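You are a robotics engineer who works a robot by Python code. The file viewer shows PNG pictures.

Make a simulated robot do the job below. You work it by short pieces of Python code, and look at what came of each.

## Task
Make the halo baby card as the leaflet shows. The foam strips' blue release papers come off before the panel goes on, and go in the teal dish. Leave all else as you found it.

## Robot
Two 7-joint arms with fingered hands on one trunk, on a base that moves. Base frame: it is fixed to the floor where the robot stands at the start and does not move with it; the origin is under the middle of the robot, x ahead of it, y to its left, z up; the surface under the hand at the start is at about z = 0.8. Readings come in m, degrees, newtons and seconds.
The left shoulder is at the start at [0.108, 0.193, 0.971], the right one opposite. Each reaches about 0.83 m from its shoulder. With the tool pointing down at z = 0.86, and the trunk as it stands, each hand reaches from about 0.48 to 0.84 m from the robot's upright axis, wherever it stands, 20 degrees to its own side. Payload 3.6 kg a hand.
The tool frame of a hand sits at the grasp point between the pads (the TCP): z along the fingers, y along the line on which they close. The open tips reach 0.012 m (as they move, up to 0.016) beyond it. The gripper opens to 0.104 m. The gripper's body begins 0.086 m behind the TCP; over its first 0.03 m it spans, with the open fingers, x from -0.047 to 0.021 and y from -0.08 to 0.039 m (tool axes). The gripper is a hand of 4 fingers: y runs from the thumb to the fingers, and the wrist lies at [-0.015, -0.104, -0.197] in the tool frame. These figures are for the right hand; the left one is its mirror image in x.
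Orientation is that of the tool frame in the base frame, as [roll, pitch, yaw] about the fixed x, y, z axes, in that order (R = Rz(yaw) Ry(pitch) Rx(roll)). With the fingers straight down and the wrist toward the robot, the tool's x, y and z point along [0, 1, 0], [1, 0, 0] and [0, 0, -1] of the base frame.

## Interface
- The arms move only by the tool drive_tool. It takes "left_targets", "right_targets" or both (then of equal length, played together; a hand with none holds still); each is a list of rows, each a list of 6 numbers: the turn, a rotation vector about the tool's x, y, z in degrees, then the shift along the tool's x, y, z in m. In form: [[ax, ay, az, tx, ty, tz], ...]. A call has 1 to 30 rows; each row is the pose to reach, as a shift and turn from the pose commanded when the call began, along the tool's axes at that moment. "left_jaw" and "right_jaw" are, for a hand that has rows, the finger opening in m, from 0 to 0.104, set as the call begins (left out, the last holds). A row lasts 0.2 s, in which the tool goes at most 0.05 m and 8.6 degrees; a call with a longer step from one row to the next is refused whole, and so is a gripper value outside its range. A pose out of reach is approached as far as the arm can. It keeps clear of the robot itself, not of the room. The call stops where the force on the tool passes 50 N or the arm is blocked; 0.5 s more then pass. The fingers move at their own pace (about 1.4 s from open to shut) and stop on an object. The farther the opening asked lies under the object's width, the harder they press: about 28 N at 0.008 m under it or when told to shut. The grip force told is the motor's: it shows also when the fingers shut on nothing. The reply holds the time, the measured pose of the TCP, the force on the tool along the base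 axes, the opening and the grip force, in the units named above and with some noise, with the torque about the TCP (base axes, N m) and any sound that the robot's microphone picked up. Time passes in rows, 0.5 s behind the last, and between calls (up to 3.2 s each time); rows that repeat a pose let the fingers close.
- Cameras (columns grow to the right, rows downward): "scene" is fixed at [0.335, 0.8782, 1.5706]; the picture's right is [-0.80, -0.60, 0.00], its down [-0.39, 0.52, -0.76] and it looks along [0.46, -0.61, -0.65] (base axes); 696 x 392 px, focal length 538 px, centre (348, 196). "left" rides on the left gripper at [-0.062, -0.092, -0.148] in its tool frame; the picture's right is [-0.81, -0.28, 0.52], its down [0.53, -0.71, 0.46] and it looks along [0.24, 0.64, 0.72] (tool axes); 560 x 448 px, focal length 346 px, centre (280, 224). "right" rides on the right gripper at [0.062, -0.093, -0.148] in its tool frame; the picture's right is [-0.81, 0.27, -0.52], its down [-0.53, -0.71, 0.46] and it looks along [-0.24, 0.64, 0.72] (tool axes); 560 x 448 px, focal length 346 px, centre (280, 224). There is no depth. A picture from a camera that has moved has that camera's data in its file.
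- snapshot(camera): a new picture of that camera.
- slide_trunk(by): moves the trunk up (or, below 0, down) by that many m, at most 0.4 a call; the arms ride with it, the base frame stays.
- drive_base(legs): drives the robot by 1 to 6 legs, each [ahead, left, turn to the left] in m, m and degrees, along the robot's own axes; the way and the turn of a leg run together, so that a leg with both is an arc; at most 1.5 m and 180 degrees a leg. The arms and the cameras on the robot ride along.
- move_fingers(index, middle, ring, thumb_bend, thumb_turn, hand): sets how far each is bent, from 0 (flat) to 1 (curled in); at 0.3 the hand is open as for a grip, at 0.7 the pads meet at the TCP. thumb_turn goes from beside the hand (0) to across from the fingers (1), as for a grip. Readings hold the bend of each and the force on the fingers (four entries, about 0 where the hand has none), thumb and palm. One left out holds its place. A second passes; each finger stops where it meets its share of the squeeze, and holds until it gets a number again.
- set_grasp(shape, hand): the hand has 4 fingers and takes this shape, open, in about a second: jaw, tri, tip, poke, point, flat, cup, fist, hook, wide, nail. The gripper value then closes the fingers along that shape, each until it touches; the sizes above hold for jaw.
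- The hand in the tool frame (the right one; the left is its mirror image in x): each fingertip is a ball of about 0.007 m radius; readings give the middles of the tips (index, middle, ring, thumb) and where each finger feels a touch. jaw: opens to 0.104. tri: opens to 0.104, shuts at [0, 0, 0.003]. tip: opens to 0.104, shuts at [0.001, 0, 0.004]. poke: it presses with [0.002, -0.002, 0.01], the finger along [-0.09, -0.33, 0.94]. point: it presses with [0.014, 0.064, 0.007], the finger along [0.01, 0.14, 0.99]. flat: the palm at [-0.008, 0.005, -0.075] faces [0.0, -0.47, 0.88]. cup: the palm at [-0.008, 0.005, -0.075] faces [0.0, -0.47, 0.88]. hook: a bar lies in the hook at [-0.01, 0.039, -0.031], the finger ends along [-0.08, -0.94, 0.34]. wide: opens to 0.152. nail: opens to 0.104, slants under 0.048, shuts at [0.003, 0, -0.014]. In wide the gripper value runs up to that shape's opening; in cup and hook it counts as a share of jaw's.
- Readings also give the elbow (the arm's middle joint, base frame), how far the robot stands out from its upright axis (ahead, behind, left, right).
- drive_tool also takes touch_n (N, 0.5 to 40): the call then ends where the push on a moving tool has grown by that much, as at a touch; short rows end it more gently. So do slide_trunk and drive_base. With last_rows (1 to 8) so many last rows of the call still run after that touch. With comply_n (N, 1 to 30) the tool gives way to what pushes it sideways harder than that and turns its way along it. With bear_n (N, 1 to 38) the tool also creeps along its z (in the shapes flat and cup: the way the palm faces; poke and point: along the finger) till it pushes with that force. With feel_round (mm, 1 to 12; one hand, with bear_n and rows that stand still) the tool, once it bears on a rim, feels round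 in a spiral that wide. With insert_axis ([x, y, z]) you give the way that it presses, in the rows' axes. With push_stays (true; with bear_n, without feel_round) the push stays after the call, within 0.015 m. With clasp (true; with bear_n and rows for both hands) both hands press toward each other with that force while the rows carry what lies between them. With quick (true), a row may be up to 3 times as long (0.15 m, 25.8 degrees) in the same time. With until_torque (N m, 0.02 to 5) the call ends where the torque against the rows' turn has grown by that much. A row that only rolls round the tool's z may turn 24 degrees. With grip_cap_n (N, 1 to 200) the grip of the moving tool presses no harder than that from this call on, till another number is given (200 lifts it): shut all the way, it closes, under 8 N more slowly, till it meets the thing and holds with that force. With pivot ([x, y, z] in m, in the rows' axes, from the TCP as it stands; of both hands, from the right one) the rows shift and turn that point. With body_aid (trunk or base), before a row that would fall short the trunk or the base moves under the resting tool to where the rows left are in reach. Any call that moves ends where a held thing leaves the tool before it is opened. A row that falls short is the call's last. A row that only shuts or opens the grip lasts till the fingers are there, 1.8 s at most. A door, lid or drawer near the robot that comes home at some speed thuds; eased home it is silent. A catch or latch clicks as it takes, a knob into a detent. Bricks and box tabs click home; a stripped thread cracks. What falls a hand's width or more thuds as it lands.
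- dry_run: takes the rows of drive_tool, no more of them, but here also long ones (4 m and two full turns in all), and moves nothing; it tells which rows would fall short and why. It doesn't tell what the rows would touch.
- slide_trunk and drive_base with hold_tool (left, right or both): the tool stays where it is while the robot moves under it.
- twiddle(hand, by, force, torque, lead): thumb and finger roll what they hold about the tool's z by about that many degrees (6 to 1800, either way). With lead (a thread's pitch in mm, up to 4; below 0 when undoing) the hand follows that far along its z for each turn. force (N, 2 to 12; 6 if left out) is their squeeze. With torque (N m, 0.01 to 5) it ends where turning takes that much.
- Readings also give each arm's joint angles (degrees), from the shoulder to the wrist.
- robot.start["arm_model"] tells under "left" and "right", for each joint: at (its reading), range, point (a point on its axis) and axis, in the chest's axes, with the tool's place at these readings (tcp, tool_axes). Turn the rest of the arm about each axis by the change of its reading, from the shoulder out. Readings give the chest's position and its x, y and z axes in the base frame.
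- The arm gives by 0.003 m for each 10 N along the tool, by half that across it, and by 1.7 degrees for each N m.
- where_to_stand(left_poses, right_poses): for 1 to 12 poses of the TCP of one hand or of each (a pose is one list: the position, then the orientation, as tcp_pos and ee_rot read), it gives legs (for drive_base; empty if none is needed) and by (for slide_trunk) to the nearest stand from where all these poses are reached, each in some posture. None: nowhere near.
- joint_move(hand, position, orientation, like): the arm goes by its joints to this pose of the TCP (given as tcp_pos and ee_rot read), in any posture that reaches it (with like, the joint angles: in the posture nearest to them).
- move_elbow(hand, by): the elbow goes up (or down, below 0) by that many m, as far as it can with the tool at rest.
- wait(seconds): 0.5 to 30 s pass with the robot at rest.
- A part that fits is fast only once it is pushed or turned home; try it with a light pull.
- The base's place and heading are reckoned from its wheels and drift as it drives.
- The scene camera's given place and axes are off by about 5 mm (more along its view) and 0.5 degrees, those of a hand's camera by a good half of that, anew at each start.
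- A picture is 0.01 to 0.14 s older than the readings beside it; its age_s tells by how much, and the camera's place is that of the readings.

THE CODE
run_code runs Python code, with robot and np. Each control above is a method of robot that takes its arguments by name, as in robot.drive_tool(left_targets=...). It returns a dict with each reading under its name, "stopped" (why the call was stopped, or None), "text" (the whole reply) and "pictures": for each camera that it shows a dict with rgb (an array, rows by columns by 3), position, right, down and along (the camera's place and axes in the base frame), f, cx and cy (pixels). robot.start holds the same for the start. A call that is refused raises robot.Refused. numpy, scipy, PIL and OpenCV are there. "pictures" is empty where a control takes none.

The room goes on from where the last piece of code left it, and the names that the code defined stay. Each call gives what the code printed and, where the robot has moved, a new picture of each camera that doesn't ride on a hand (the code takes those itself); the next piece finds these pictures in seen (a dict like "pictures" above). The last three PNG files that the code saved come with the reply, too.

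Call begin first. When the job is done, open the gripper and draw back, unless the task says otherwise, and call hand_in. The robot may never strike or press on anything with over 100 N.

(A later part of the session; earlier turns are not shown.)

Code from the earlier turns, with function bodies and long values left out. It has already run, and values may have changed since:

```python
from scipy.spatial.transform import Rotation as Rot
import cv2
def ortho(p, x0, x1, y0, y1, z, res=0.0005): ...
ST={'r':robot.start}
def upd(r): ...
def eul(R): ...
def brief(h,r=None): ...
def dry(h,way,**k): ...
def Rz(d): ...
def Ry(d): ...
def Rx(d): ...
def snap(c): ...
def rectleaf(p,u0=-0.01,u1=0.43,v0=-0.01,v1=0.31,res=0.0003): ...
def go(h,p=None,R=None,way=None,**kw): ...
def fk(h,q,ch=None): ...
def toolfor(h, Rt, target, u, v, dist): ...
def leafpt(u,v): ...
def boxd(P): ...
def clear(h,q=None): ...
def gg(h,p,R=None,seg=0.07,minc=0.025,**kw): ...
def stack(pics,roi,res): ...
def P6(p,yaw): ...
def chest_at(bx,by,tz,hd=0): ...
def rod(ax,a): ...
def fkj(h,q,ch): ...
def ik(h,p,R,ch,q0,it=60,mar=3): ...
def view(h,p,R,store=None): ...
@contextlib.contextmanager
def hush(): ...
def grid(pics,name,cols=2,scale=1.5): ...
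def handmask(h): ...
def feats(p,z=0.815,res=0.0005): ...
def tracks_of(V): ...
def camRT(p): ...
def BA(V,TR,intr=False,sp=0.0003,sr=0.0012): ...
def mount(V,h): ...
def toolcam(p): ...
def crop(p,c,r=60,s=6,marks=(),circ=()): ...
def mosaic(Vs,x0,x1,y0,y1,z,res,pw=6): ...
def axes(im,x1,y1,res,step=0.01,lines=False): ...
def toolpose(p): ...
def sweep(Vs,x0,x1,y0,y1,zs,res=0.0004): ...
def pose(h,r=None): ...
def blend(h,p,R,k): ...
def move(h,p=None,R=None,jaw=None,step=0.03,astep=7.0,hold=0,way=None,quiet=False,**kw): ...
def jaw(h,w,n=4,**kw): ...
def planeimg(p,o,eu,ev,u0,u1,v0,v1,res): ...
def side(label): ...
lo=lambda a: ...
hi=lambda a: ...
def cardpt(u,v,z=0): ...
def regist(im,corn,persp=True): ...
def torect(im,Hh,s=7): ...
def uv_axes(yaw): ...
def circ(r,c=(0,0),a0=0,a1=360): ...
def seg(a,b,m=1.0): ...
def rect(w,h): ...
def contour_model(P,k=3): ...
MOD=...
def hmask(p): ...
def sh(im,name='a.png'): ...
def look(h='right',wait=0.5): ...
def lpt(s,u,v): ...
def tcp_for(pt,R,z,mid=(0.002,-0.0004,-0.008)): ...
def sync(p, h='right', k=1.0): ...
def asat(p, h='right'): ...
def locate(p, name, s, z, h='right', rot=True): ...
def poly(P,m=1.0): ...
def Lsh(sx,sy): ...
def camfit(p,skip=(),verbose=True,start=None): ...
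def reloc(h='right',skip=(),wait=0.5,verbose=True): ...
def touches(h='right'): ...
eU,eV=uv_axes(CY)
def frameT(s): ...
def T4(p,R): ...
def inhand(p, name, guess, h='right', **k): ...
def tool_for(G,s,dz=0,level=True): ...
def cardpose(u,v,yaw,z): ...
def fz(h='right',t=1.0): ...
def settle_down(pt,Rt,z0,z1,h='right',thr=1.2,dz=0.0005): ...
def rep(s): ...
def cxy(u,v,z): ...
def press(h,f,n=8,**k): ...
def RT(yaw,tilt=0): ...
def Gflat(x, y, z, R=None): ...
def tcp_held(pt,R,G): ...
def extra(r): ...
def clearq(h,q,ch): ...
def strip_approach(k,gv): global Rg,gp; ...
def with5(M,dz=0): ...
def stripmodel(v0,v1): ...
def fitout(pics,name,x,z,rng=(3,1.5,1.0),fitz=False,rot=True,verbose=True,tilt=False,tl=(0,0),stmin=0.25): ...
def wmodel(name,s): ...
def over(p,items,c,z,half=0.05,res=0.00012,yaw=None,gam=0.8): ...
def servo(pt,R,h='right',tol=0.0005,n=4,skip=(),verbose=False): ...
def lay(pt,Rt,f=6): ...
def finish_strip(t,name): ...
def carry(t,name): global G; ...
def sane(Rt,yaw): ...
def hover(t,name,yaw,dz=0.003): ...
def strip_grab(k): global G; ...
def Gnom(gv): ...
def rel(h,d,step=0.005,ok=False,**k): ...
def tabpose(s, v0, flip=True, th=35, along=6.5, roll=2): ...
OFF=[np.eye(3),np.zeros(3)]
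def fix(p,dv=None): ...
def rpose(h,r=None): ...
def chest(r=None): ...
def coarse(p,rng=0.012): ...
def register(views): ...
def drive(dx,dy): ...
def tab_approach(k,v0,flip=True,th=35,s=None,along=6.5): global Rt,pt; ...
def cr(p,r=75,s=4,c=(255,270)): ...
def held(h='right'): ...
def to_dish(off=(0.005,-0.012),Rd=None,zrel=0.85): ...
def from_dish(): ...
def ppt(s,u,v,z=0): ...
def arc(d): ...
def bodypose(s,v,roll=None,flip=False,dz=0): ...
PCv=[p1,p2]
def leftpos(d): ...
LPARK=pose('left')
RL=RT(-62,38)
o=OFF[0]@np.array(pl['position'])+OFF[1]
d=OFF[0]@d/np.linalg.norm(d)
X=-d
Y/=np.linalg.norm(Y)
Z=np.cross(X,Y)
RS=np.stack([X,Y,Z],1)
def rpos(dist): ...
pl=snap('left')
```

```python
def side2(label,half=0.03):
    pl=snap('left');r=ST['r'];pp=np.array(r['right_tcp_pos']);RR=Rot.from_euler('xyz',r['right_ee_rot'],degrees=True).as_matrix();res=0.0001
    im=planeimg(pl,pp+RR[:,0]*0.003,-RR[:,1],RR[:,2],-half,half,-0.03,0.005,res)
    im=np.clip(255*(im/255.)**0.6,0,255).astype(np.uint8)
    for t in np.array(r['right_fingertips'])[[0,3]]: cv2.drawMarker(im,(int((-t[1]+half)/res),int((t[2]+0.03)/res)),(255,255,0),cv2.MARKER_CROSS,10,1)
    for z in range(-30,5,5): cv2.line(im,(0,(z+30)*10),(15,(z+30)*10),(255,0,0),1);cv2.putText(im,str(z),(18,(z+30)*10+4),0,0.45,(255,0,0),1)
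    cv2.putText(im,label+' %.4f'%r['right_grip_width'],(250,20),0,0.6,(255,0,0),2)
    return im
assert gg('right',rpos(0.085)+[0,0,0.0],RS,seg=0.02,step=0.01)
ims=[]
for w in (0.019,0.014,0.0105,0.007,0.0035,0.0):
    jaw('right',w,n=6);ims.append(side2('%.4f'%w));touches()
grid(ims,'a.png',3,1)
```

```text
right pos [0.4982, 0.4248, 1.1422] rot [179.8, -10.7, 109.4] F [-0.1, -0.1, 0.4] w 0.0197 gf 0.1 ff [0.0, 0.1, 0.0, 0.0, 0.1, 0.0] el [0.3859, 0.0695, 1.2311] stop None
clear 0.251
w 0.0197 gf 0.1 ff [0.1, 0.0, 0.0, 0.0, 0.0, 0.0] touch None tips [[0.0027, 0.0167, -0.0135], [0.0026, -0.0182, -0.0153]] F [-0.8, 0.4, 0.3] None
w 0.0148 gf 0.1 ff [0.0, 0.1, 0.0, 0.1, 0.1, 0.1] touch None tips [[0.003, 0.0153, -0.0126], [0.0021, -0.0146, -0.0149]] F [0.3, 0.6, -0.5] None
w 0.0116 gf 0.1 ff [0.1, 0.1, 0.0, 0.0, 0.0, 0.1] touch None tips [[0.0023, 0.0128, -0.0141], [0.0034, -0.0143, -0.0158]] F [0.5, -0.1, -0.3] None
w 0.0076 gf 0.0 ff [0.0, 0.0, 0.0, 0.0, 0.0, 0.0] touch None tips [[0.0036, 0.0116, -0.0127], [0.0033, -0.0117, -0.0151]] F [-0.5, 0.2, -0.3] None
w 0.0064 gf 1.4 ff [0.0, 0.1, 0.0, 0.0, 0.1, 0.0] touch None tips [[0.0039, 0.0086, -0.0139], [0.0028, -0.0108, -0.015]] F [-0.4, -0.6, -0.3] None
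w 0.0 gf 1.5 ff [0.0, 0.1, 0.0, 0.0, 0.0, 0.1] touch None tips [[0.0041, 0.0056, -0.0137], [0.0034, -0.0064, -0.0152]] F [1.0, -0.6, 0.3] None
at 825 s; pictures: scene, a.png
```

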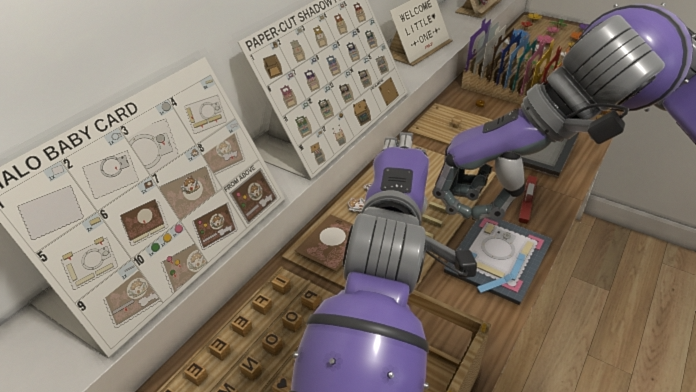

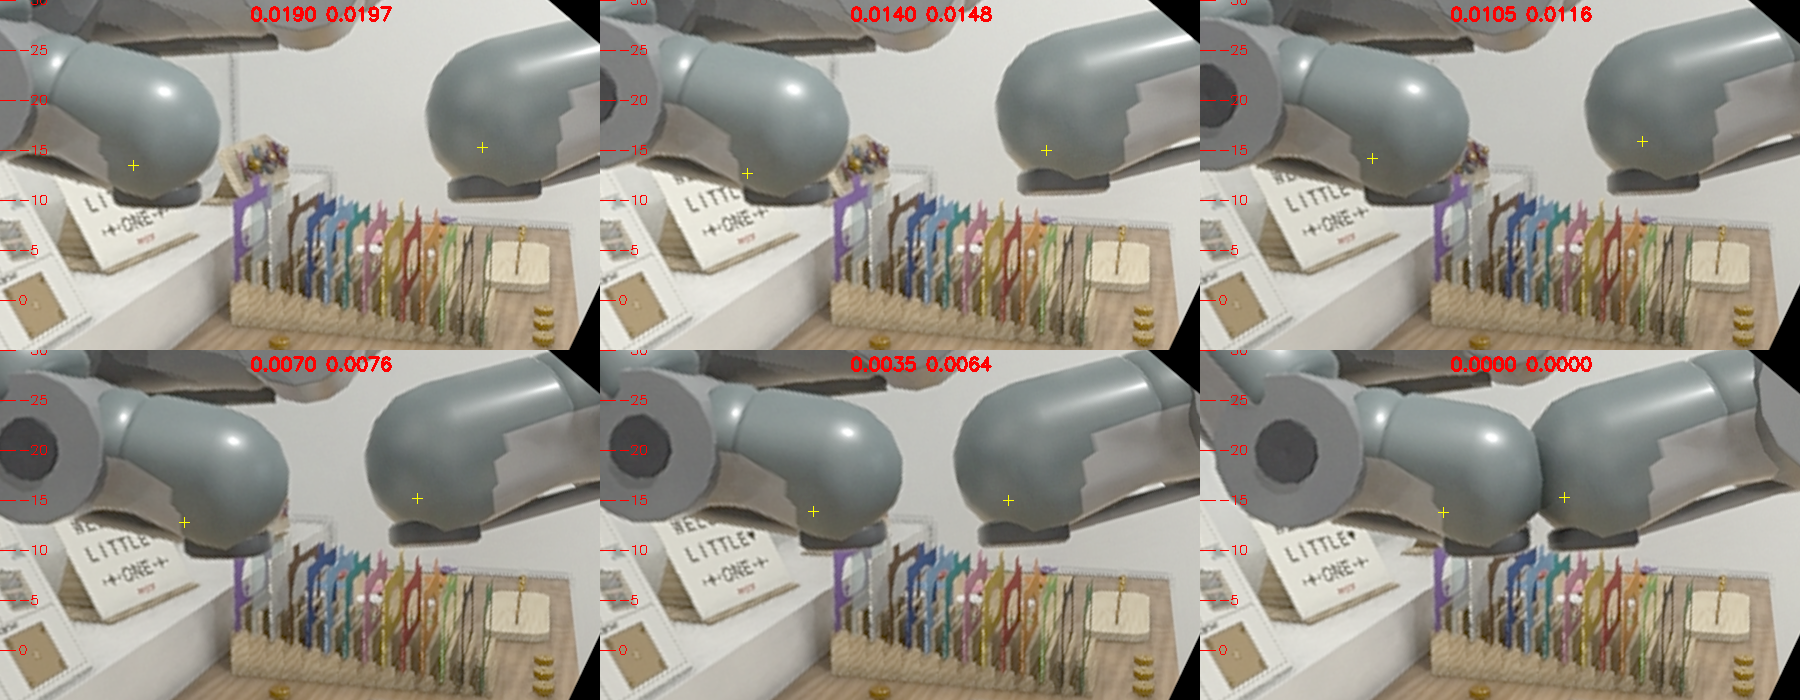

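```python
jaw('right',0.019,n=5)
assert gg('right',rpos(0.115),RS,seg=0.02,step=0.01)
def side3(label,half=0.06):
    pl=snap('left');r=ST['r'];pp=np.array(r['right_tcp_pos']);RR=Rot.from_euler('xyz',r['right_ee_rot'],degrees=True).as_matrix();res=0.0002
    im=planeimg(pl,pp+RR[:,0]*0.003+RR[:,1]*(-0.003)+RR[:,2]*(-0.0035),-RR[:,1],RR[:,2],-half,half,-0.05,0.02,res)
    im=np.clip(255*(im/255.)**0.6,0,255).astype(np.uint8)
    for t in np.array(r['right_fingertips'])[[0,3]]: cv2.drawMarker(im,(int((-t[1]+half)/res),int((t[2]+0.05)/res)),(255,255,0),cv2.MARKER_CROSS,10,1)
    for z in range(-50,20,10): cv2.line(im,(0,(z+50)*5),(15,(z+50)*5),(255,0,0),1);cv2.putText(im,str(z),(18,(z+50)*5+4),0,0.45,(255,0,0),1)
    cv2.putText(im,label+' %.4f'%r['right_grip_width'],(250,20),0,0.6,(255,0,0),2)
    return im
ims=[]
for shp in ('tip','tri','jaw'):
    upd(robot.set_grasp(shape=shp,hand='right'));ims.append(side3(shp))
    for w in (0.014,0.0):
        jaw('right',w,n=9,grip_cap_n=1.5);ims.append(side3(shp));print(shp,ST['r']['right_fingertips'],[ST['r'][k] for k in ST['r'] if 'bend' in k and 'right' in k])
grid(ims,'a.png',3,1)
```

```text
right pos [0.508, 0.3957, 1.1374] rot [179.7, -10.7, 109.6] F [-0.3, -0.5, 0.0] w 0.0188 gf 0.0 ff [0.1, 0.0, 0.1, 0.1, 0.0, 0.1] el [0.3705, 0.0482, 1.22] stop None
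clear 0.247
tip [[0.0007, 0.0135, 0.0041], [-0.0082, -0.0039, -0.0472], [-0.0256, -0.0066, -0.0551], [0.0, -0.0156, 0.0038]] [[0.65, 0.93, 0.95, 0.63, 1.0]]
tip [[0.0022, 0.0037, 0.0041], [-0.008, -0.0038, -0.0497], [-0.0245, -0.0068, -0.0583], [-0.0002, -0.0084, 0.0035]] [[0.69, 0.95, 0.97, 0.7, 1.0]]
tri [[0.008, 0.0134, 0.0033], [-0.0087, 0.0145, 0.0038], [-0.0251, -0.0071, -0.0586], [0.0011, -0.0146, 0.0027]] [[0.66, 0.65, 0.97, 0.63, 1.0]]
tri [[0.0087, 0.0031, 0.0046], [-0.009, 0.0035, 0.0039], [-0.0251, -0.0071, -0.0586], [0.0001, -0.0068, 0.0029]] [[0.7, 0.71, 0.97, 0.7, 1.0]]
jaw [[0.0063, 0.0141, 0.0048], [-0.0108, 0.0141, 0.005], [-0.0265, 0.0153, -0.0005], [0.001, -0.0152, 0.0029]] [[0.64, 0.64, 0.65, 0.64, 1.0]]
jaw [[0.0057, 0.0042, 0.004], [-0.0111, 0.0029, 0.0037], [-0.0261, 0.0044, -0.0002], [-0.0005, -0.0071, 0.003]] [[0.7, 0.71, 0.71, 0.7, 1.0]]
at 849 s; pictures: scene, a.png
```

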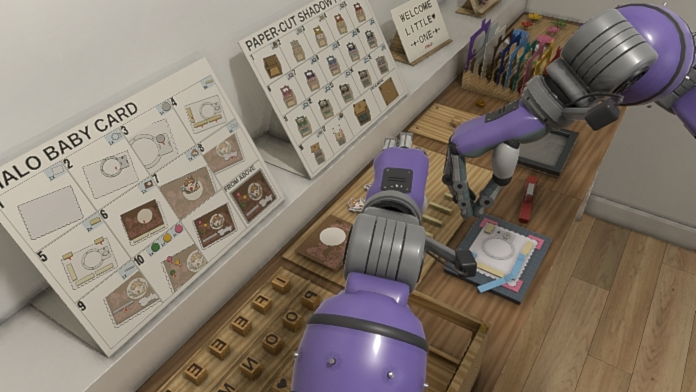

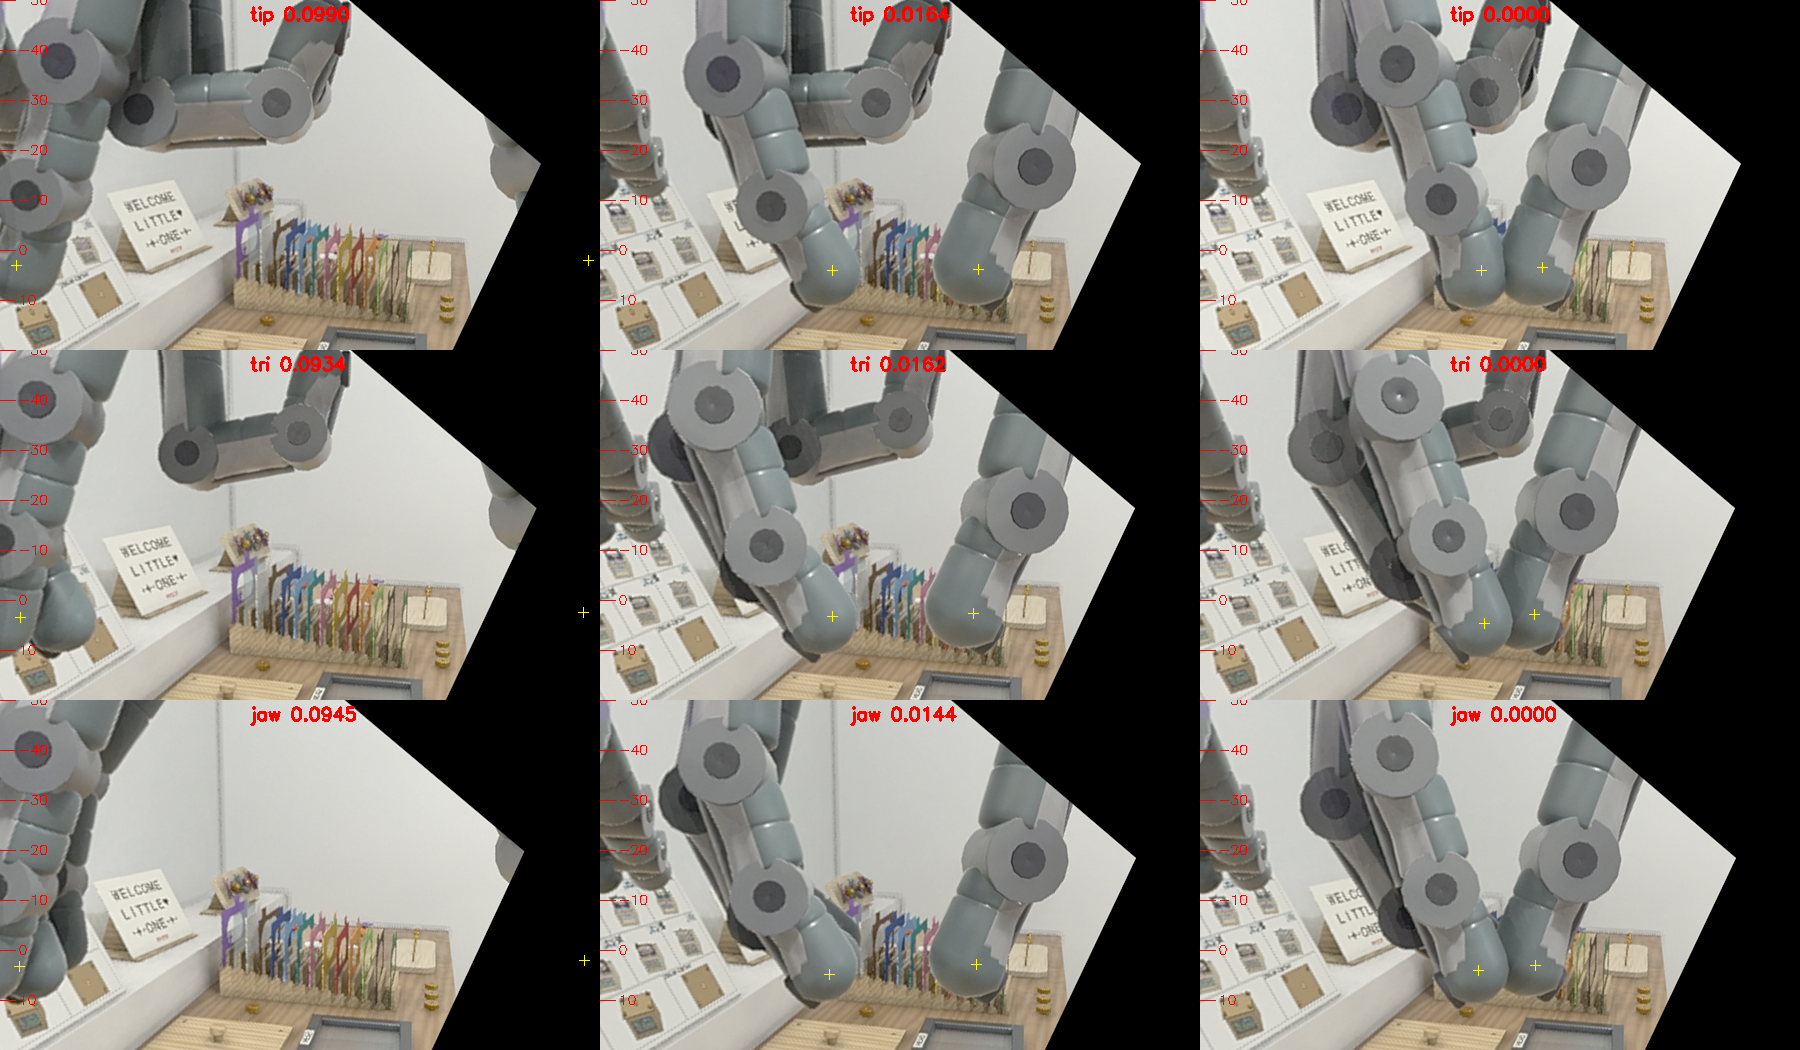

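```python
assert gg('right',[0.51,0.27,1.12],RT(20),seg=0.08)
assert gg('left',leftpos(0.22),RL,seg=0.08)
assert gg('left',[0.52,0.75,1.15],RT(-20,15),seg=0.12)
assert gg('left',LPARK[0],LPARK[1],seg=0.12)
upd(robot.set_grasp(shape='nail',hand='right'));jaw('right',0.03,n=7)
assert gg('right',[0.53,0.22,0.95],RT(70),seg=0.1)
assert gg('right',[0.52,0.235,0.85],RT(110),seg=0.1);p3=reloc()
PCv=PCv+[p3]
g=np.array([0.5145,0.2025,56.5,0.8125,0,-0.06])
s=fitout(PCv,MOD['long'],g[:3],g[3],rng=(3,2,1.5,1),fitz=True,tilt=True,tl=g[4:],stmin=0.5)
def corners(s,L=(27.5,-26.7,-36.5)):
    for u,v,z in [(-6.35,L[0],0),(6.35,L[0],0),(-6.35,L[1],0),(6.35,L[1],0),(-6.35,L[2],7),(6.35,L[2],7)]:
        w=ppt(s,u,v,z);print(u,v,w.round(4),rep([w[0],w[1],0]))
sh(np.hstack([over(p,[('long',s)],s,0.813,half=0.045,res=0.00016) for p in PCv]),'b.png');corners(s)
```

```text
right pos [0.5095, 0.2725, 1.1187] rot [-179.9, 0.0, 110.4] F [-0.3, -0.4, -0.7] w 0.0 gf 1.3 ff [0.0, 0.1, 0.0, 0.0, 0.0, 0.1] el [0.2974, -0.0153, 1.1929] stop None
clear 0.254
left pos [0.6008, 0.5076, 1.1079] rot [141.8, 0.0, 28.3] F [0.3, 0.6, -0.8] w 0.1038 gf 0.1 ff [0.0, 0.0, 0.0, 0.0, 0.0, 0.0] el [0.3308, 0.8729, 1.0698] stop None
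clear 0.166
left pos [0.5194, 0.7526, 1.1501] rot [165.1, -0.1, 70.2] F [0.2, 0.8, -0.4] w 0.1038 gf 0.0 ff [0.0, 0.0, 0.1, 0.0, 0.0, 0.0] el [0.1663, 0.9489, 1.1701] stop None
clear 0.315
left pos [0.2984, 1.0885, 1.1503] rot [179.9, -0.2, 145.3] F [0.4, 0.7, -0.8] w 0.1038 gf 0.0 ff [0.0, 0.0, 0.0, 0.0, 0.0, 0.1] el [-0.0173, 0.8885, 1.2528] stop None
clear 0.375
right pos [0.5295, 0.2252, 0.9488] rot [179.8, 0.0, 160.2] F [0.1, -0.7, -0.1] w 0.0305 gf 0.1 ff [0.0, 0.0, 0.1, 0.0, 0.0, 0.0] el [0.2634, -0.0366, 1.1315] stop None
clear 0.176
right pos [0.5183, 0.2401, 0.8486] rot [179.7, 0.1, -160.1] F [0.7, 0.4, 0.0] w 0.0305 gf 0.0 ff [0.0, 0.1, 0.0, 0.1, 0.1, 0.0] el [0.3205, 0.0025, 1.0815] stop None
clear 0.133
camfit n 505 d [ 0.2   0.57  0.94 -2.02  1.01  0.34] sd [0.22 0.22 0.3 ] tool [0.5188 0.234  0.8502] cmd [0.5197 0.2358 0.8496]
fit  [ 0.5141  0.2017 56.2468  0.8131  0.0703 -0.1184] n 444 med 0.19
-6.35 27.5 [0.5242 0.2278 0.8095] u -111.1 v -5.5 yaw -4.0
6.35 27.5 [0.5347 0.2208 0.8104] u -103.3 v 4.6 yaw -4.0
-6.35 -26.7 [0.4939 0.1833 0.8158] u -68.9 v -38.8 yaw -4.0
6.35 -26.7 [0.5045 0.1763 0.8167] u -61.1 v -28.8 yaw -4.0
-6.35 -36.5 [0.4885 0.1762 0.8239] u -62.2 v -44.7 yaw -4.0
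6.35 -36.5 [0.499  0.1692 0.8248] u -54.4 v -34.7 yaw -4.0
at 872 s; pictures: scene, b.png
```

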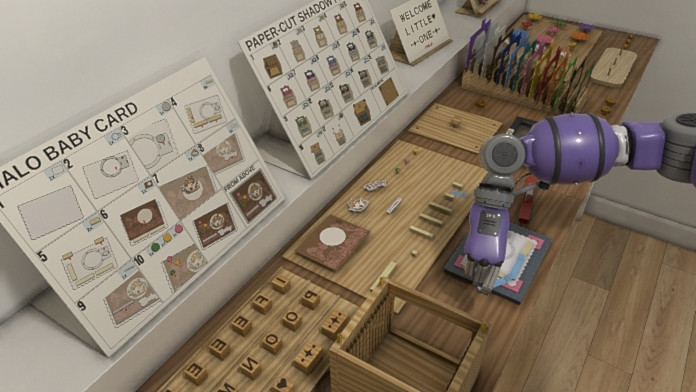

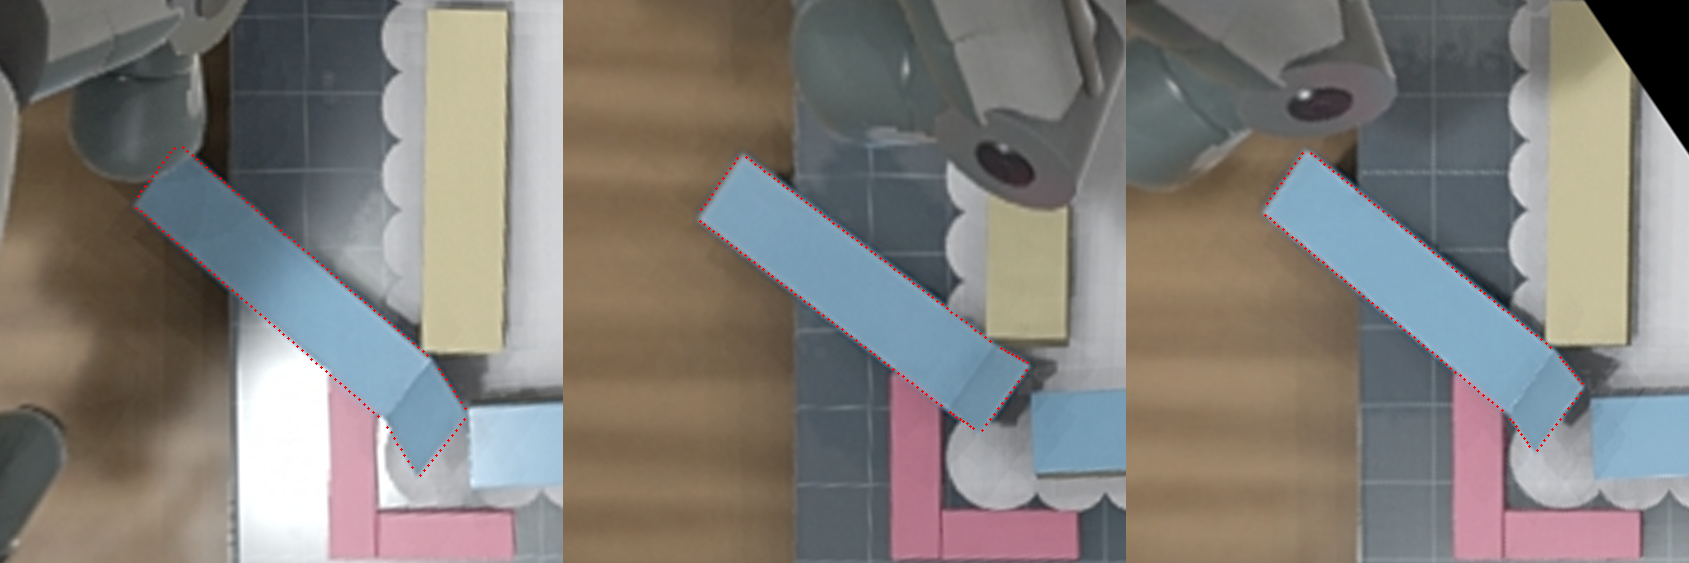

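```python
sC=s.copy()
upd(robot.set_grasp(shape='tip',hand='right')) if pose('right')[0][2]>0.88 else None
assert gg('right',[0.55,0.235,0.89],RT(94),seg=0.1)
upd(robot.set_grasp(shape='tip',hand='right'));jaw('right',0.002,n=11,grip_cap_n=1.5);touches()
thumb=np.array([0.0,-0.009,0.0035]);R=RT(94)
def thumb_at(u,v,z): c=cardpt(u,v);c[2]=z;return c-R@thumb
q=thumb_at(-104,17,0.8125)
assert gg('right',q+[0,0,0.022],R);p=reloc()
move('right',q+[0,0,0.008],R,step=0.004,quiet=True);p=reloc();p=servo(q,R,tol=0.0007);touches()
ims=[cr(p,100,3,(240,250))]
for v in (5,-5,-14):
    r=move('right',thumb_at(-104,v,0.8125),R,step=0.002,quiet=True);p=reloc(verbose=False);ims.append(cr(p,100,3,(240,250)));touches()
grid(ims,'a.png',2,1)
```

```text
right pos [0.5491, 0.2385, 0.8908] rot [-179.8, 0.1, -175.5] F [0.2, -0.3, -0.9] w 0.0305 gf 0.0 ff [0.0, 0.0, 0.0, 0.1, 0.0, 0.0] el [0.3216, -0.0044, 1.104] stop None
clear 0.142
w 0.0 gf 1.5 ff [0.0, 0.0, 0.0, 0.0, 0.1, 0.0] touch None tips [[0.0015, 0.0044, 0.0043], [0.0002, -0.0084, 0.0026]] F [0.6, -0.4, 0.4] None
right pos [0.5462, 0.2344, 0.8402] rot [-179.8, 0.1, -175.4] F [0.4, -0.6, 0.0] w 0.0 gf 1.6 ff [0.0, 0.1, 0.1, 0.0, 0.0, 0.1] el [0.3151, -0.0004, 1.0817] stop None
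clear 0.139
camfit n 601 d [ 0.15  0.6   0.46 -0.24  0.32 -0.26] sd [0.2  0.21 0.2 ] tool [0.5465 0.2303 0.8385] cmd [0.5466 0.2314 0.8387]
camfit n 577 d [ 0.03  0.49  0.84  0.21 -0.45 -0.89] sd [0.18 0.19 0.19] tool [0.5465 0.2304 0.8229] cmd [0.5465 0.2313 0.824 ]
servo err mm [-0.16  0.7   0.2 ] its 1
w 0.0 gf 1.4 ff [0.0, 0.0, 0.0, 0.1, 0.1, 0.1] touch None tips [[0.0015, 0.0044, 0.0043], [0.0002, -0.0084, 0.0026]] F [-0.1, -0.4, -0.2] None
w 0.0 gf 1.9 ff [0.1, 0.1, 0.0, 0.0, 0.1, 0.1] touch None tips [[0.0015, 0.0044, 0.0043], [0.0002, -0.0084, 0.0026]] F [0.3, 0.0, -0.6] None
w 0.0 gf 1.2 ff [0.0, 0.0, 0.0, 0.0, 0.0, 0.1] touch None tips [[0.002, 0.0038, 0.0042], [-0.0007, -0.0067, 0.0027]] F [0.5, 0.9, 0.4] None
w 0.0 gf 1.7 ff [0.0, 0.1, 0.0, 0.0, 0.0, 0.1] touch None tips [[0.002, 0.0038, 0.0042], [-0.0007, -0.0067, 0.0027]] F [-0.8, -0.7, 0.1] None
at 891 s; pictures: scene, a.png
```

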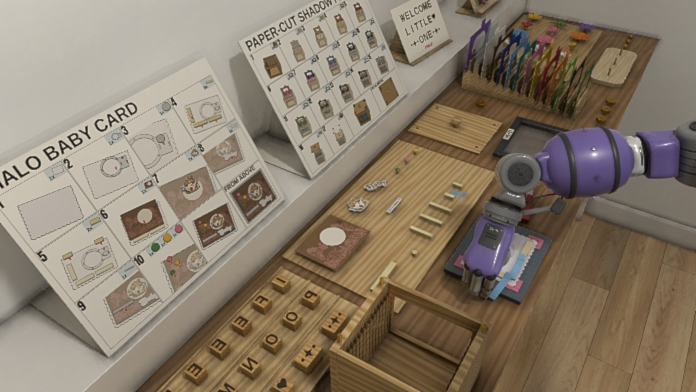

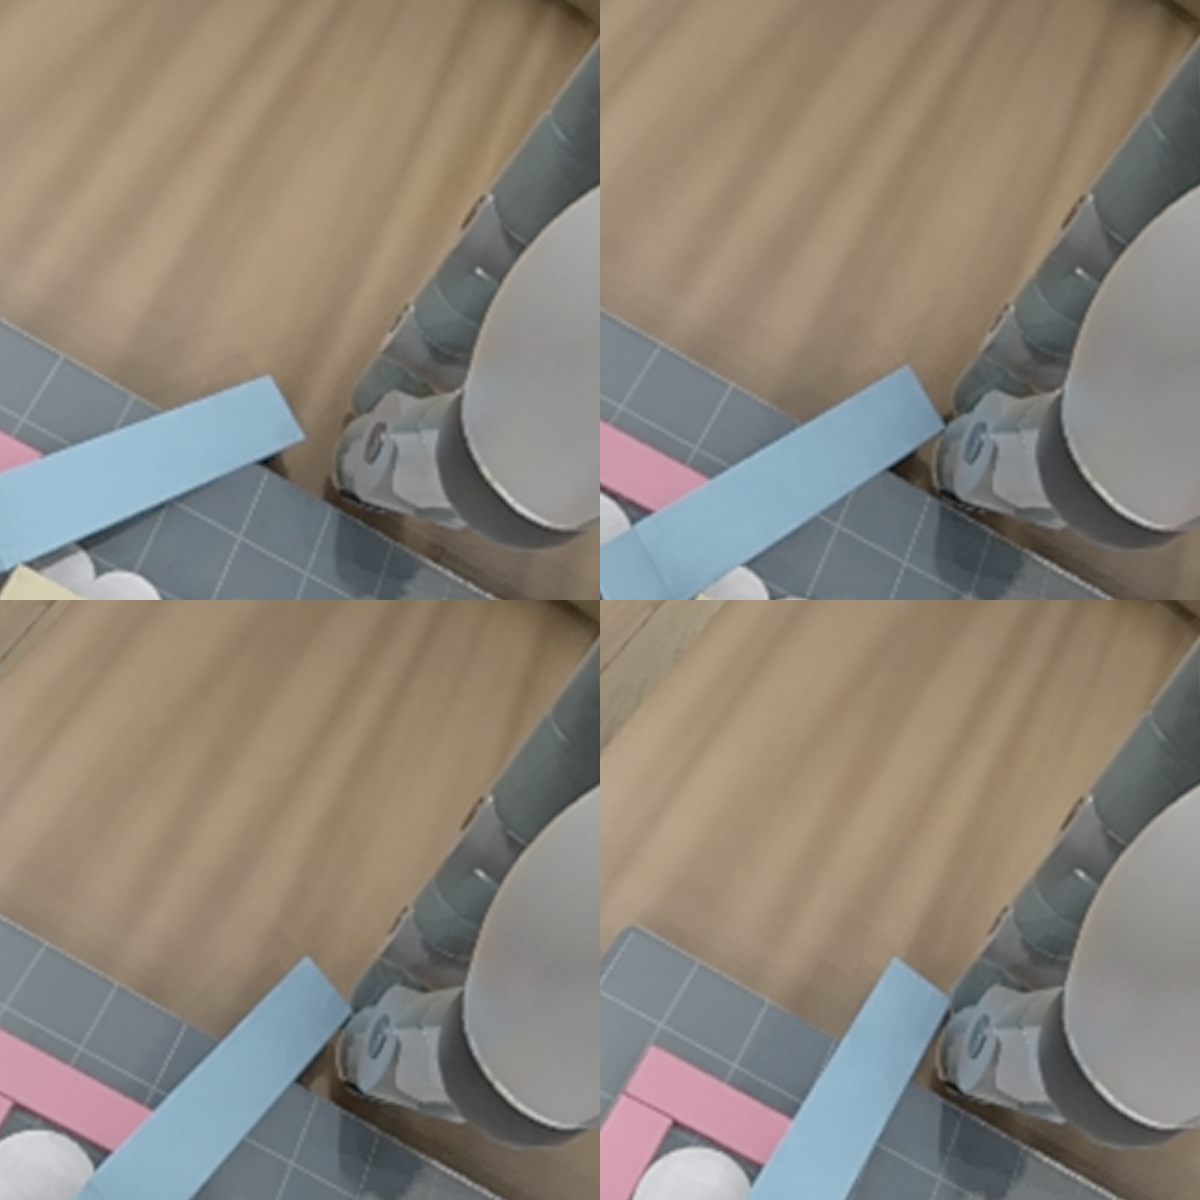

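```python
move('right',thumb_at(-104,-8,0.8125),R,step=0.003,quiet=True);rel('right',[0,0,0.03],step=0.008);p1=reloc()
assert gg('right',[0.52,0.20,0.88],RT(94,15),seg=0.1)
upd(robot.set_grasp(shape='poke',hand='right'));print(ST['r']['right_fingertips']);p2=reloc()
c=cardpt(-87,-29);g=np.array([c[0],c[1],92,0.8125,0,-0.12])
s=fitout([p1,p2],MOD['long'],g[:3],g[3],rng=(4,3,2,1.5,1),fitz=True,tilt=True,tl=g[4:],stmin=0.5)
sh(np.hstack([over(p,[('long',g),('long',s)],s,0.813,half=0.045,res=0.00016) for p in (p1,p2)]),'b.png');corners(s);sh(p2['rgb'])
```

```text
camfit n 532 d [ 0.16  0.24  0.53 -0.18  0.19  0.14] sd [0.21 0.22 0.28] tool [0.5209 0.2301 0.8474] cmd [0.5212 0.2299 0.8461]
right pos [0.5201, 0.2037, 0.8799] rot [164.7, 0.5, -175.9] F [-0.6, -0.2, 0.5] w 0.0 gf 2.0 ff [0.0, 0.1, 0.0, 0.0, 0.0, 0.1] el [0.2728, -0.0267, 1.0908] stop None
clear 0.200
[[0.0013, 0.0067, 0.0041], [-0.0081, -0.0025, -0.0421], [-0.0251, -0.0069, -0.049], [0.0098, 0.0012, -0.0387]]
camfit n 771 d [ 0.54 -1.09 -1.36  0.01 -0.04 -0.98] sd [0.17 0.24 0.29] tool [0.5201 0.2001 0.8799] cmd [0.5202 0.2003 0.88  ]
fit  [ 0.5006  0.2014 86.383   0.8127  0.0243 -0.1162] n 313 med 0.17
-6.35 27.5 [0.4961 0.2291 0.8094] u -114.4 v -33.4 yaw -4.0
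6.35 27.5 [0.5088 0.2283 0.8097] u -112.7 v -20.8 yaw -4.0
-6.35 -26.7 [0.4925 0.1754 0.8157] u -61.0 v -40.7 yaw -4.0
6.35 -26.7 [0.5052 0.1746 0.816 ] u -59.3 v -28.2 yaw -4.0
-6.35 -36.5 [0.4918 0.1665 0.8238] u -52.2 v -42.1 yaw -4.0
6.35 -36.5 [0.5045 0.1657 0.8241] u -50.5 v -29.6 yaw -4.0
at 896 s; pictures: scene, b.png, a.png
```

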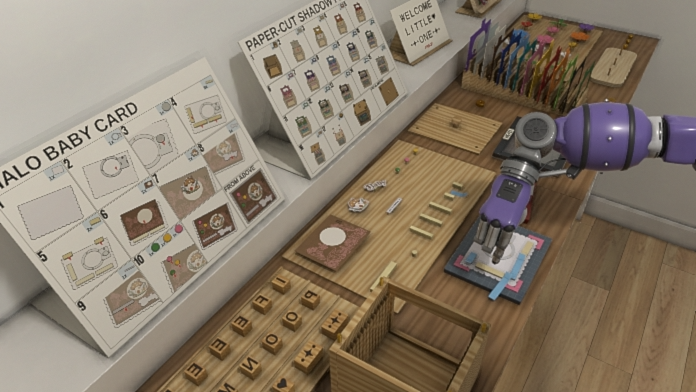

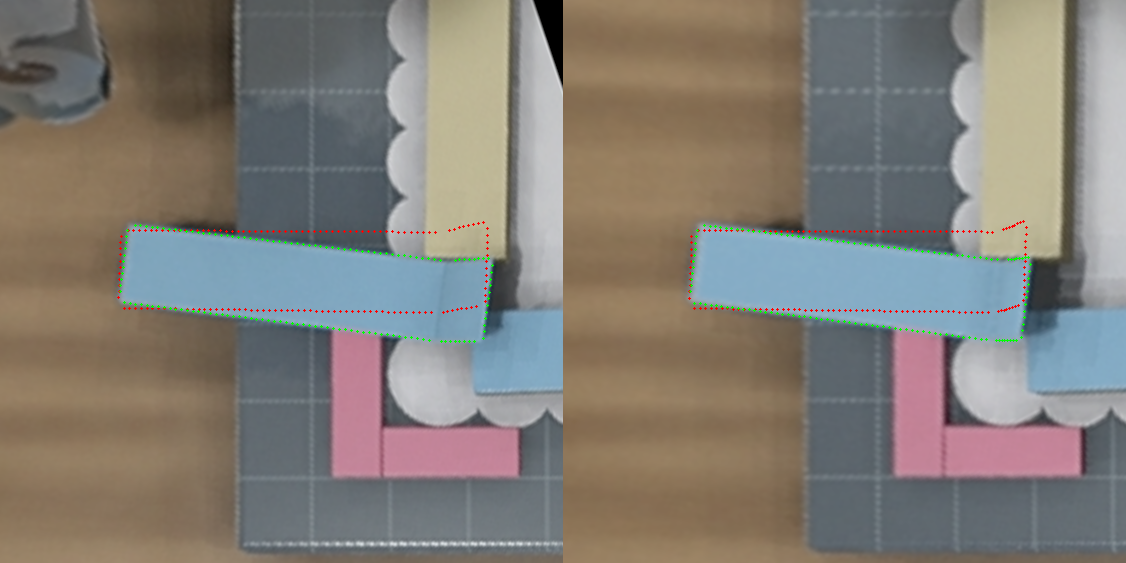

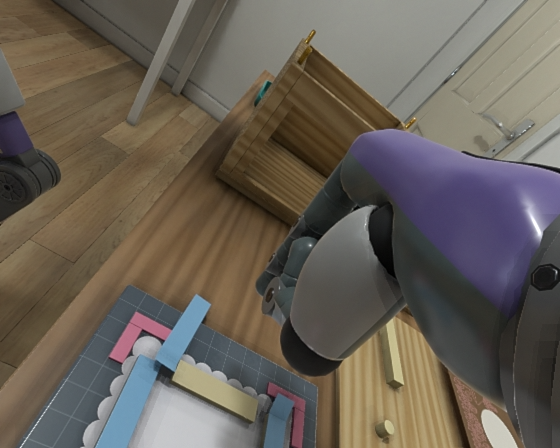

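```python
sC=s.copy();R=RT(94,12);ball=np.array([0.0015,0.0065,0.0041])
c=ppt(sC,-1,-15.5);q=c+[0,0,0.0064]-R@ball;print(c,q)
assert gg('right',q+[0,0,0.02],R);p=reloc()
move('right',q+[0,0,0.008],R,step=0.004,quiet=True);p=reloc();p=servo(q+[0,0,0.003],R,tol=0.0006);touches()
def touchdown(thr=0.5,dz=0.0005,n=14):
    for k in range(n):
        r=rel('right',[0,0,-dz],ok=True);f=r['right_finger forces'];print('z %.4f'%pose('right')[0][2],f,r['right_force'])
        if max(f)>thr: return True
    return False
touchdown();p=look(wait=0);sh(cr(p,100,4,(240,280)))
```

```text
[0.4986 0.1861 0.8145] [0.5006 0.179  0.8236]
right pos [0.5003, 0.1844, 0.8442] rot [168.1, 0.1, -175.9] F [-0.2, 0.2, 0.0] w 0.0 gf 0.1 ff [0.0, 0.0, 0.0, 0.0, 0.0, 0.0] el [0.2551, -0.0337, 1.0907] stop None
clear 0.213
camfit n 666 d [-0.53 -0.08  0.45  0.19  0.29 -0.33] sd [0.16 0.19 0.28] tool [0.5004 0.1799 0.8436] cmd [0.5007 0.1799 0.8438]
camfit n 666 d [-0.48 -0.11  0.31 -0.75  0.21 -0.5 ] sd [0.14 0.18 0.27] tool [0.5005 0.1783 0.831 ] cmd [0.5006 0.179  0.8316]
servo err mm [ 0.34  0.32 -0.09] its 0
w 0.0 gf 0.0 ff [0.1, 0.1, 0.0, 0.0, 0.0, 0.1] touch None tips [[0.0036, 0.0001, 0.0022], [0.0054, -0.0026, -0.0411]] F [0.1, 0.0, 0.4] None
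z 0.8260 [0.1, 0.1, 0.0, 0.0, 0.0, 0.1] [-0.5, -0.7, 0.4]
z 0.8255 [0.0, 0.1, 0.1, 0.0, 0.0, 0.1] [0.0, -0.4, 1.0]
z 0.8250 [0.0, 0.1, 0.0, 0.0, 0.1, 0.1] [-0.3, -0.8, 0.5]
z 0.8245 [0.0, 0.1, 0.0, 0.0, 0.1, 0.1] [-0.1, 0.6, -0.1]
z 0.8240 [0.1, 0.0, 0.0, 0.0, 0.0, 0.1] [-0.3, -0.8, 0.0]
z 0.8235 [0.0, 0.0, 0.0, 0.1, 0.1, 0.1] [1.0, -1.3, -0.3]
z 0.8230 [0.9, 0.1, 0.1, 0.0, 0.0, 0.0] [0.5, 0.0, 0.7]
at 903 s; pictures: scene, a.png
```

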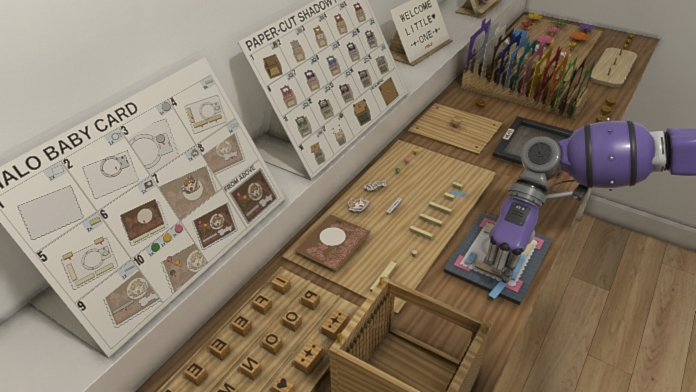

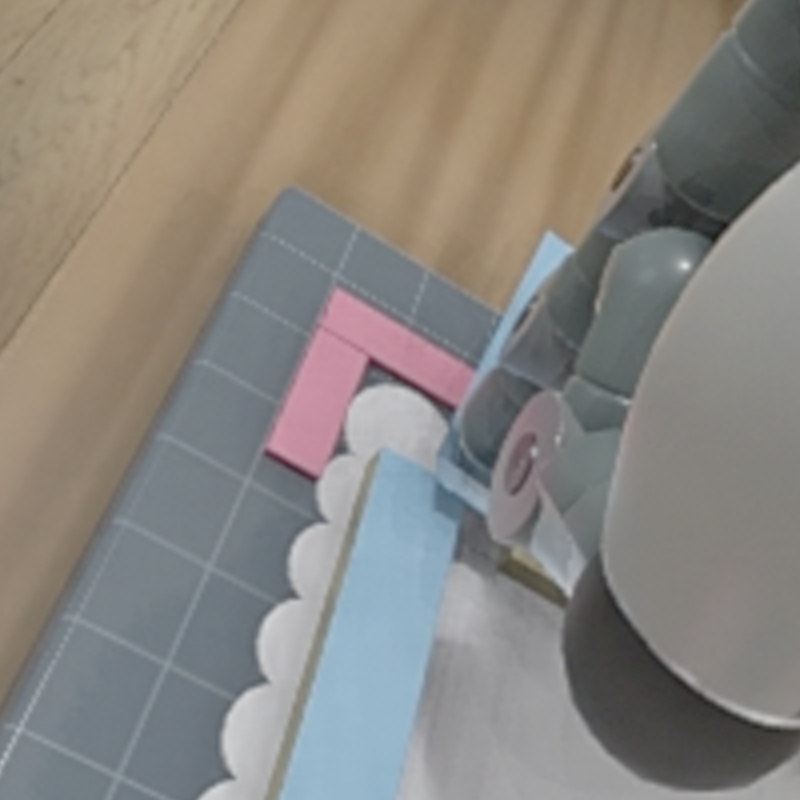

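```python
def drag(d,step=0.002,f0=0.9,gain=0.0005,verbose=True):
    d=np.array(d,float);n=int(np.ceil(np.linalg.norm(d)/step));out=[]
    for k in range(n):
        f=ST['r']['right_finger forces'][0]
        if f<0.35:
            for j in range(5):
                rel('right',[0,0,-0.0005],ok=True);f=ST['r']['right_finger forces'][0]
                if f>=0.35: break
        r=rel('right',d/n+[0,0,np.clip((f-f0)*gain,-0.0005,0.0008)],ok=True);out.append((round(pose('right')[0][2],4),r['right_finger forces'][0]))
    if verbose: print(out)
drag(-eU*0.012-eV*0.001);p=look(wait=0);a0=cr(p,100,3,(240,280));touches()
drag(-eU*0.010-eV*0.001);p=reloc();touches()
grid([a0,cr(p,100,3,(240,280))],'a.png',2,1)
pc,Rc=pose('right');w=pc+Rc@np.array(ST['r']['right_fingertips'][0]);print(w,rep([w[0],w[1],0]))
```

```text
[(np.float64(0.823), 2.5), (np.float64(0.8238), 1.0), (np.float64(0.8238), 0.3), (np.float64(0.8231), 1.4), (np.float64(0.8234), 1.2), (np.float64(0.8235), 0.7), (np.float64(0.8234), 0.2)]
w 0.0 gf 0.0 ff [0.2, 0.0, 0.0, 0.1, 0.0, 0.1] touch None tips [[0.0022, 0.0008, 0.0027], [0.0054, -0.0026, -0.0411]] F [0.8, 0.0, -0.2] None
[(np.float64(0.8228), 0.2), (np.float64(0.8227), 0.0), (np.float64(0.8224), 1.3), (np.float64(0.8226), 0.6), (np.float64(0.8224), 0.3), (np.float64(0.8219), 0.4)]
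camfit n 514 d [-0.23 -0.06  0.21  0.75  0.26 -0.52] sd [0.14 0.22 0.27] tool [0.4978 0.2012 0.8219] cmd [0.4974 0.2012 0.8219]
w 0.0 gf 0.0 ff [0.3, 0.0, 0.0, 0.0, 0.0, 0.1] touch None tips [[0.0011, 0.0009, 0.003], [0.0065, -0.0029, -0.0407]] F [-0.7, 0.8, 0.3] None
[0.4966 0.2026 0.8191] u -88.0 v -34.8 yaw -4.0
at 916 s; pictures: scene, a.png
```

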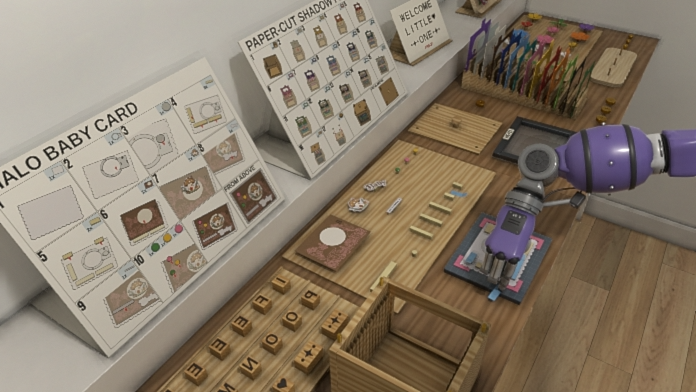

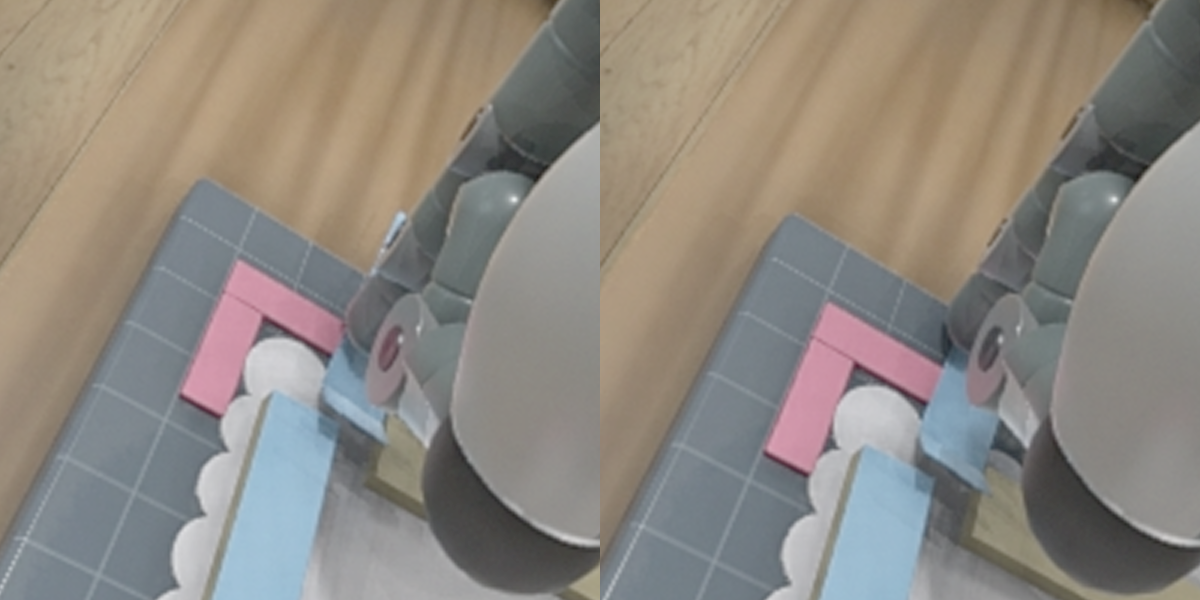

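```python
rel('right',[0,0,0.006],step=0.002);rel('right',[0,0,0.05],step=0.015)
upd(robot.set_grasp(shape='nail',hand='right'));jaw('right',0.03,n=8)
assert gg('right',[0.52,0.19,0.86],RT(40));p1=reloc()
assert gg('right',[0.51,0.20,0.85],RT(90));p2=reloc();touches()
s=fitout([p1,p2],MOD['long'],sC[:3],sC[3],rng=(4,3,2,1.5,1),fitz=True,tilt=True,tl=sC[4:],stmin=0.5)
sh(np.hstack([over(p,[('long',s)],s,0.813,half=0.045,res=0.00016) for p in (p1,p2)]),'b.png');corners(s)
```

```text
right pos [0.5217, 0.193, 0.8598] rot [-180.0, 0.1, 130.5] F [-0.3, -0.7, 0.3] w 0.031 gf 0.0 ff [0.1, 0.0, 0.0, 0.0, 0.0, 0.1] el [0.2197, -0.0498, 1.1203] stop None
clear 0.163
camfit n 769 d [-0.13 -0.08  0.16  0.04 -0.12 -0.19] sd [0.15 0.19 0.32] tool [0.5206 0.1895 0.8599] cmd [0.52 0.19 0.86]
right pos [0.5087, 0.2043, 0.8506] rot [-180.0, 0.1, -179.9] F [0.1, -0.5, -0.2] w 0.031 gf 0.1 ff [0.1, 0.0, 0.0, 0.0, 0.0, 0.0] el [0.2666, -0.0288, 1.1016] stop None
clear 0.168
camfit n 507 d [-0.21  0.59  0.05  0.48  0.59 -1.24] sd [0.19 0.24 0.29] tool [0.5093 0.2004 0.8498] cmd [0.51 0.2  0.85]
w 0.031 gf 0.1 ff [0.0, 0.0, 0.0, 0.0, 0.0, 0.0] touch None tips [[0.0023, 0.0232, -0.0136], [0.0015, -0.0232, -0.0148]] F [0.6, 0.1, -0.3] None
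fit  [ 0.5008  0.2034 86.5963  0.8121  0.0488 -0.1167] n 306 med 0.16
-6.35 27.5 [0.4962 0.2311 0.8086] u -116.3 v -33.1 yaw -4.0
6.35 27.5 [0.5089 0.2303 0.8093] u -114.7 v -20.5 yaw -4.0
-6.35 -26.7 [0.4927 0.1773 0.8149] u -63.0 v -40.4 yaw -4.0
6.35 -26.7 [0.5054 0.1766 0.8155] u -61.4 v -27.8 yaw -4.0
-6.35 -36.5 [0.4918 0.1685 0.823 ] u -54.2 v -42.0 yaw -4.0
6.35 -36.5 [0.5045 0.1677 0.8236] u -52.6 v -29.4 yaw -4.0
at 929 s; pictures: scene, b.png
```

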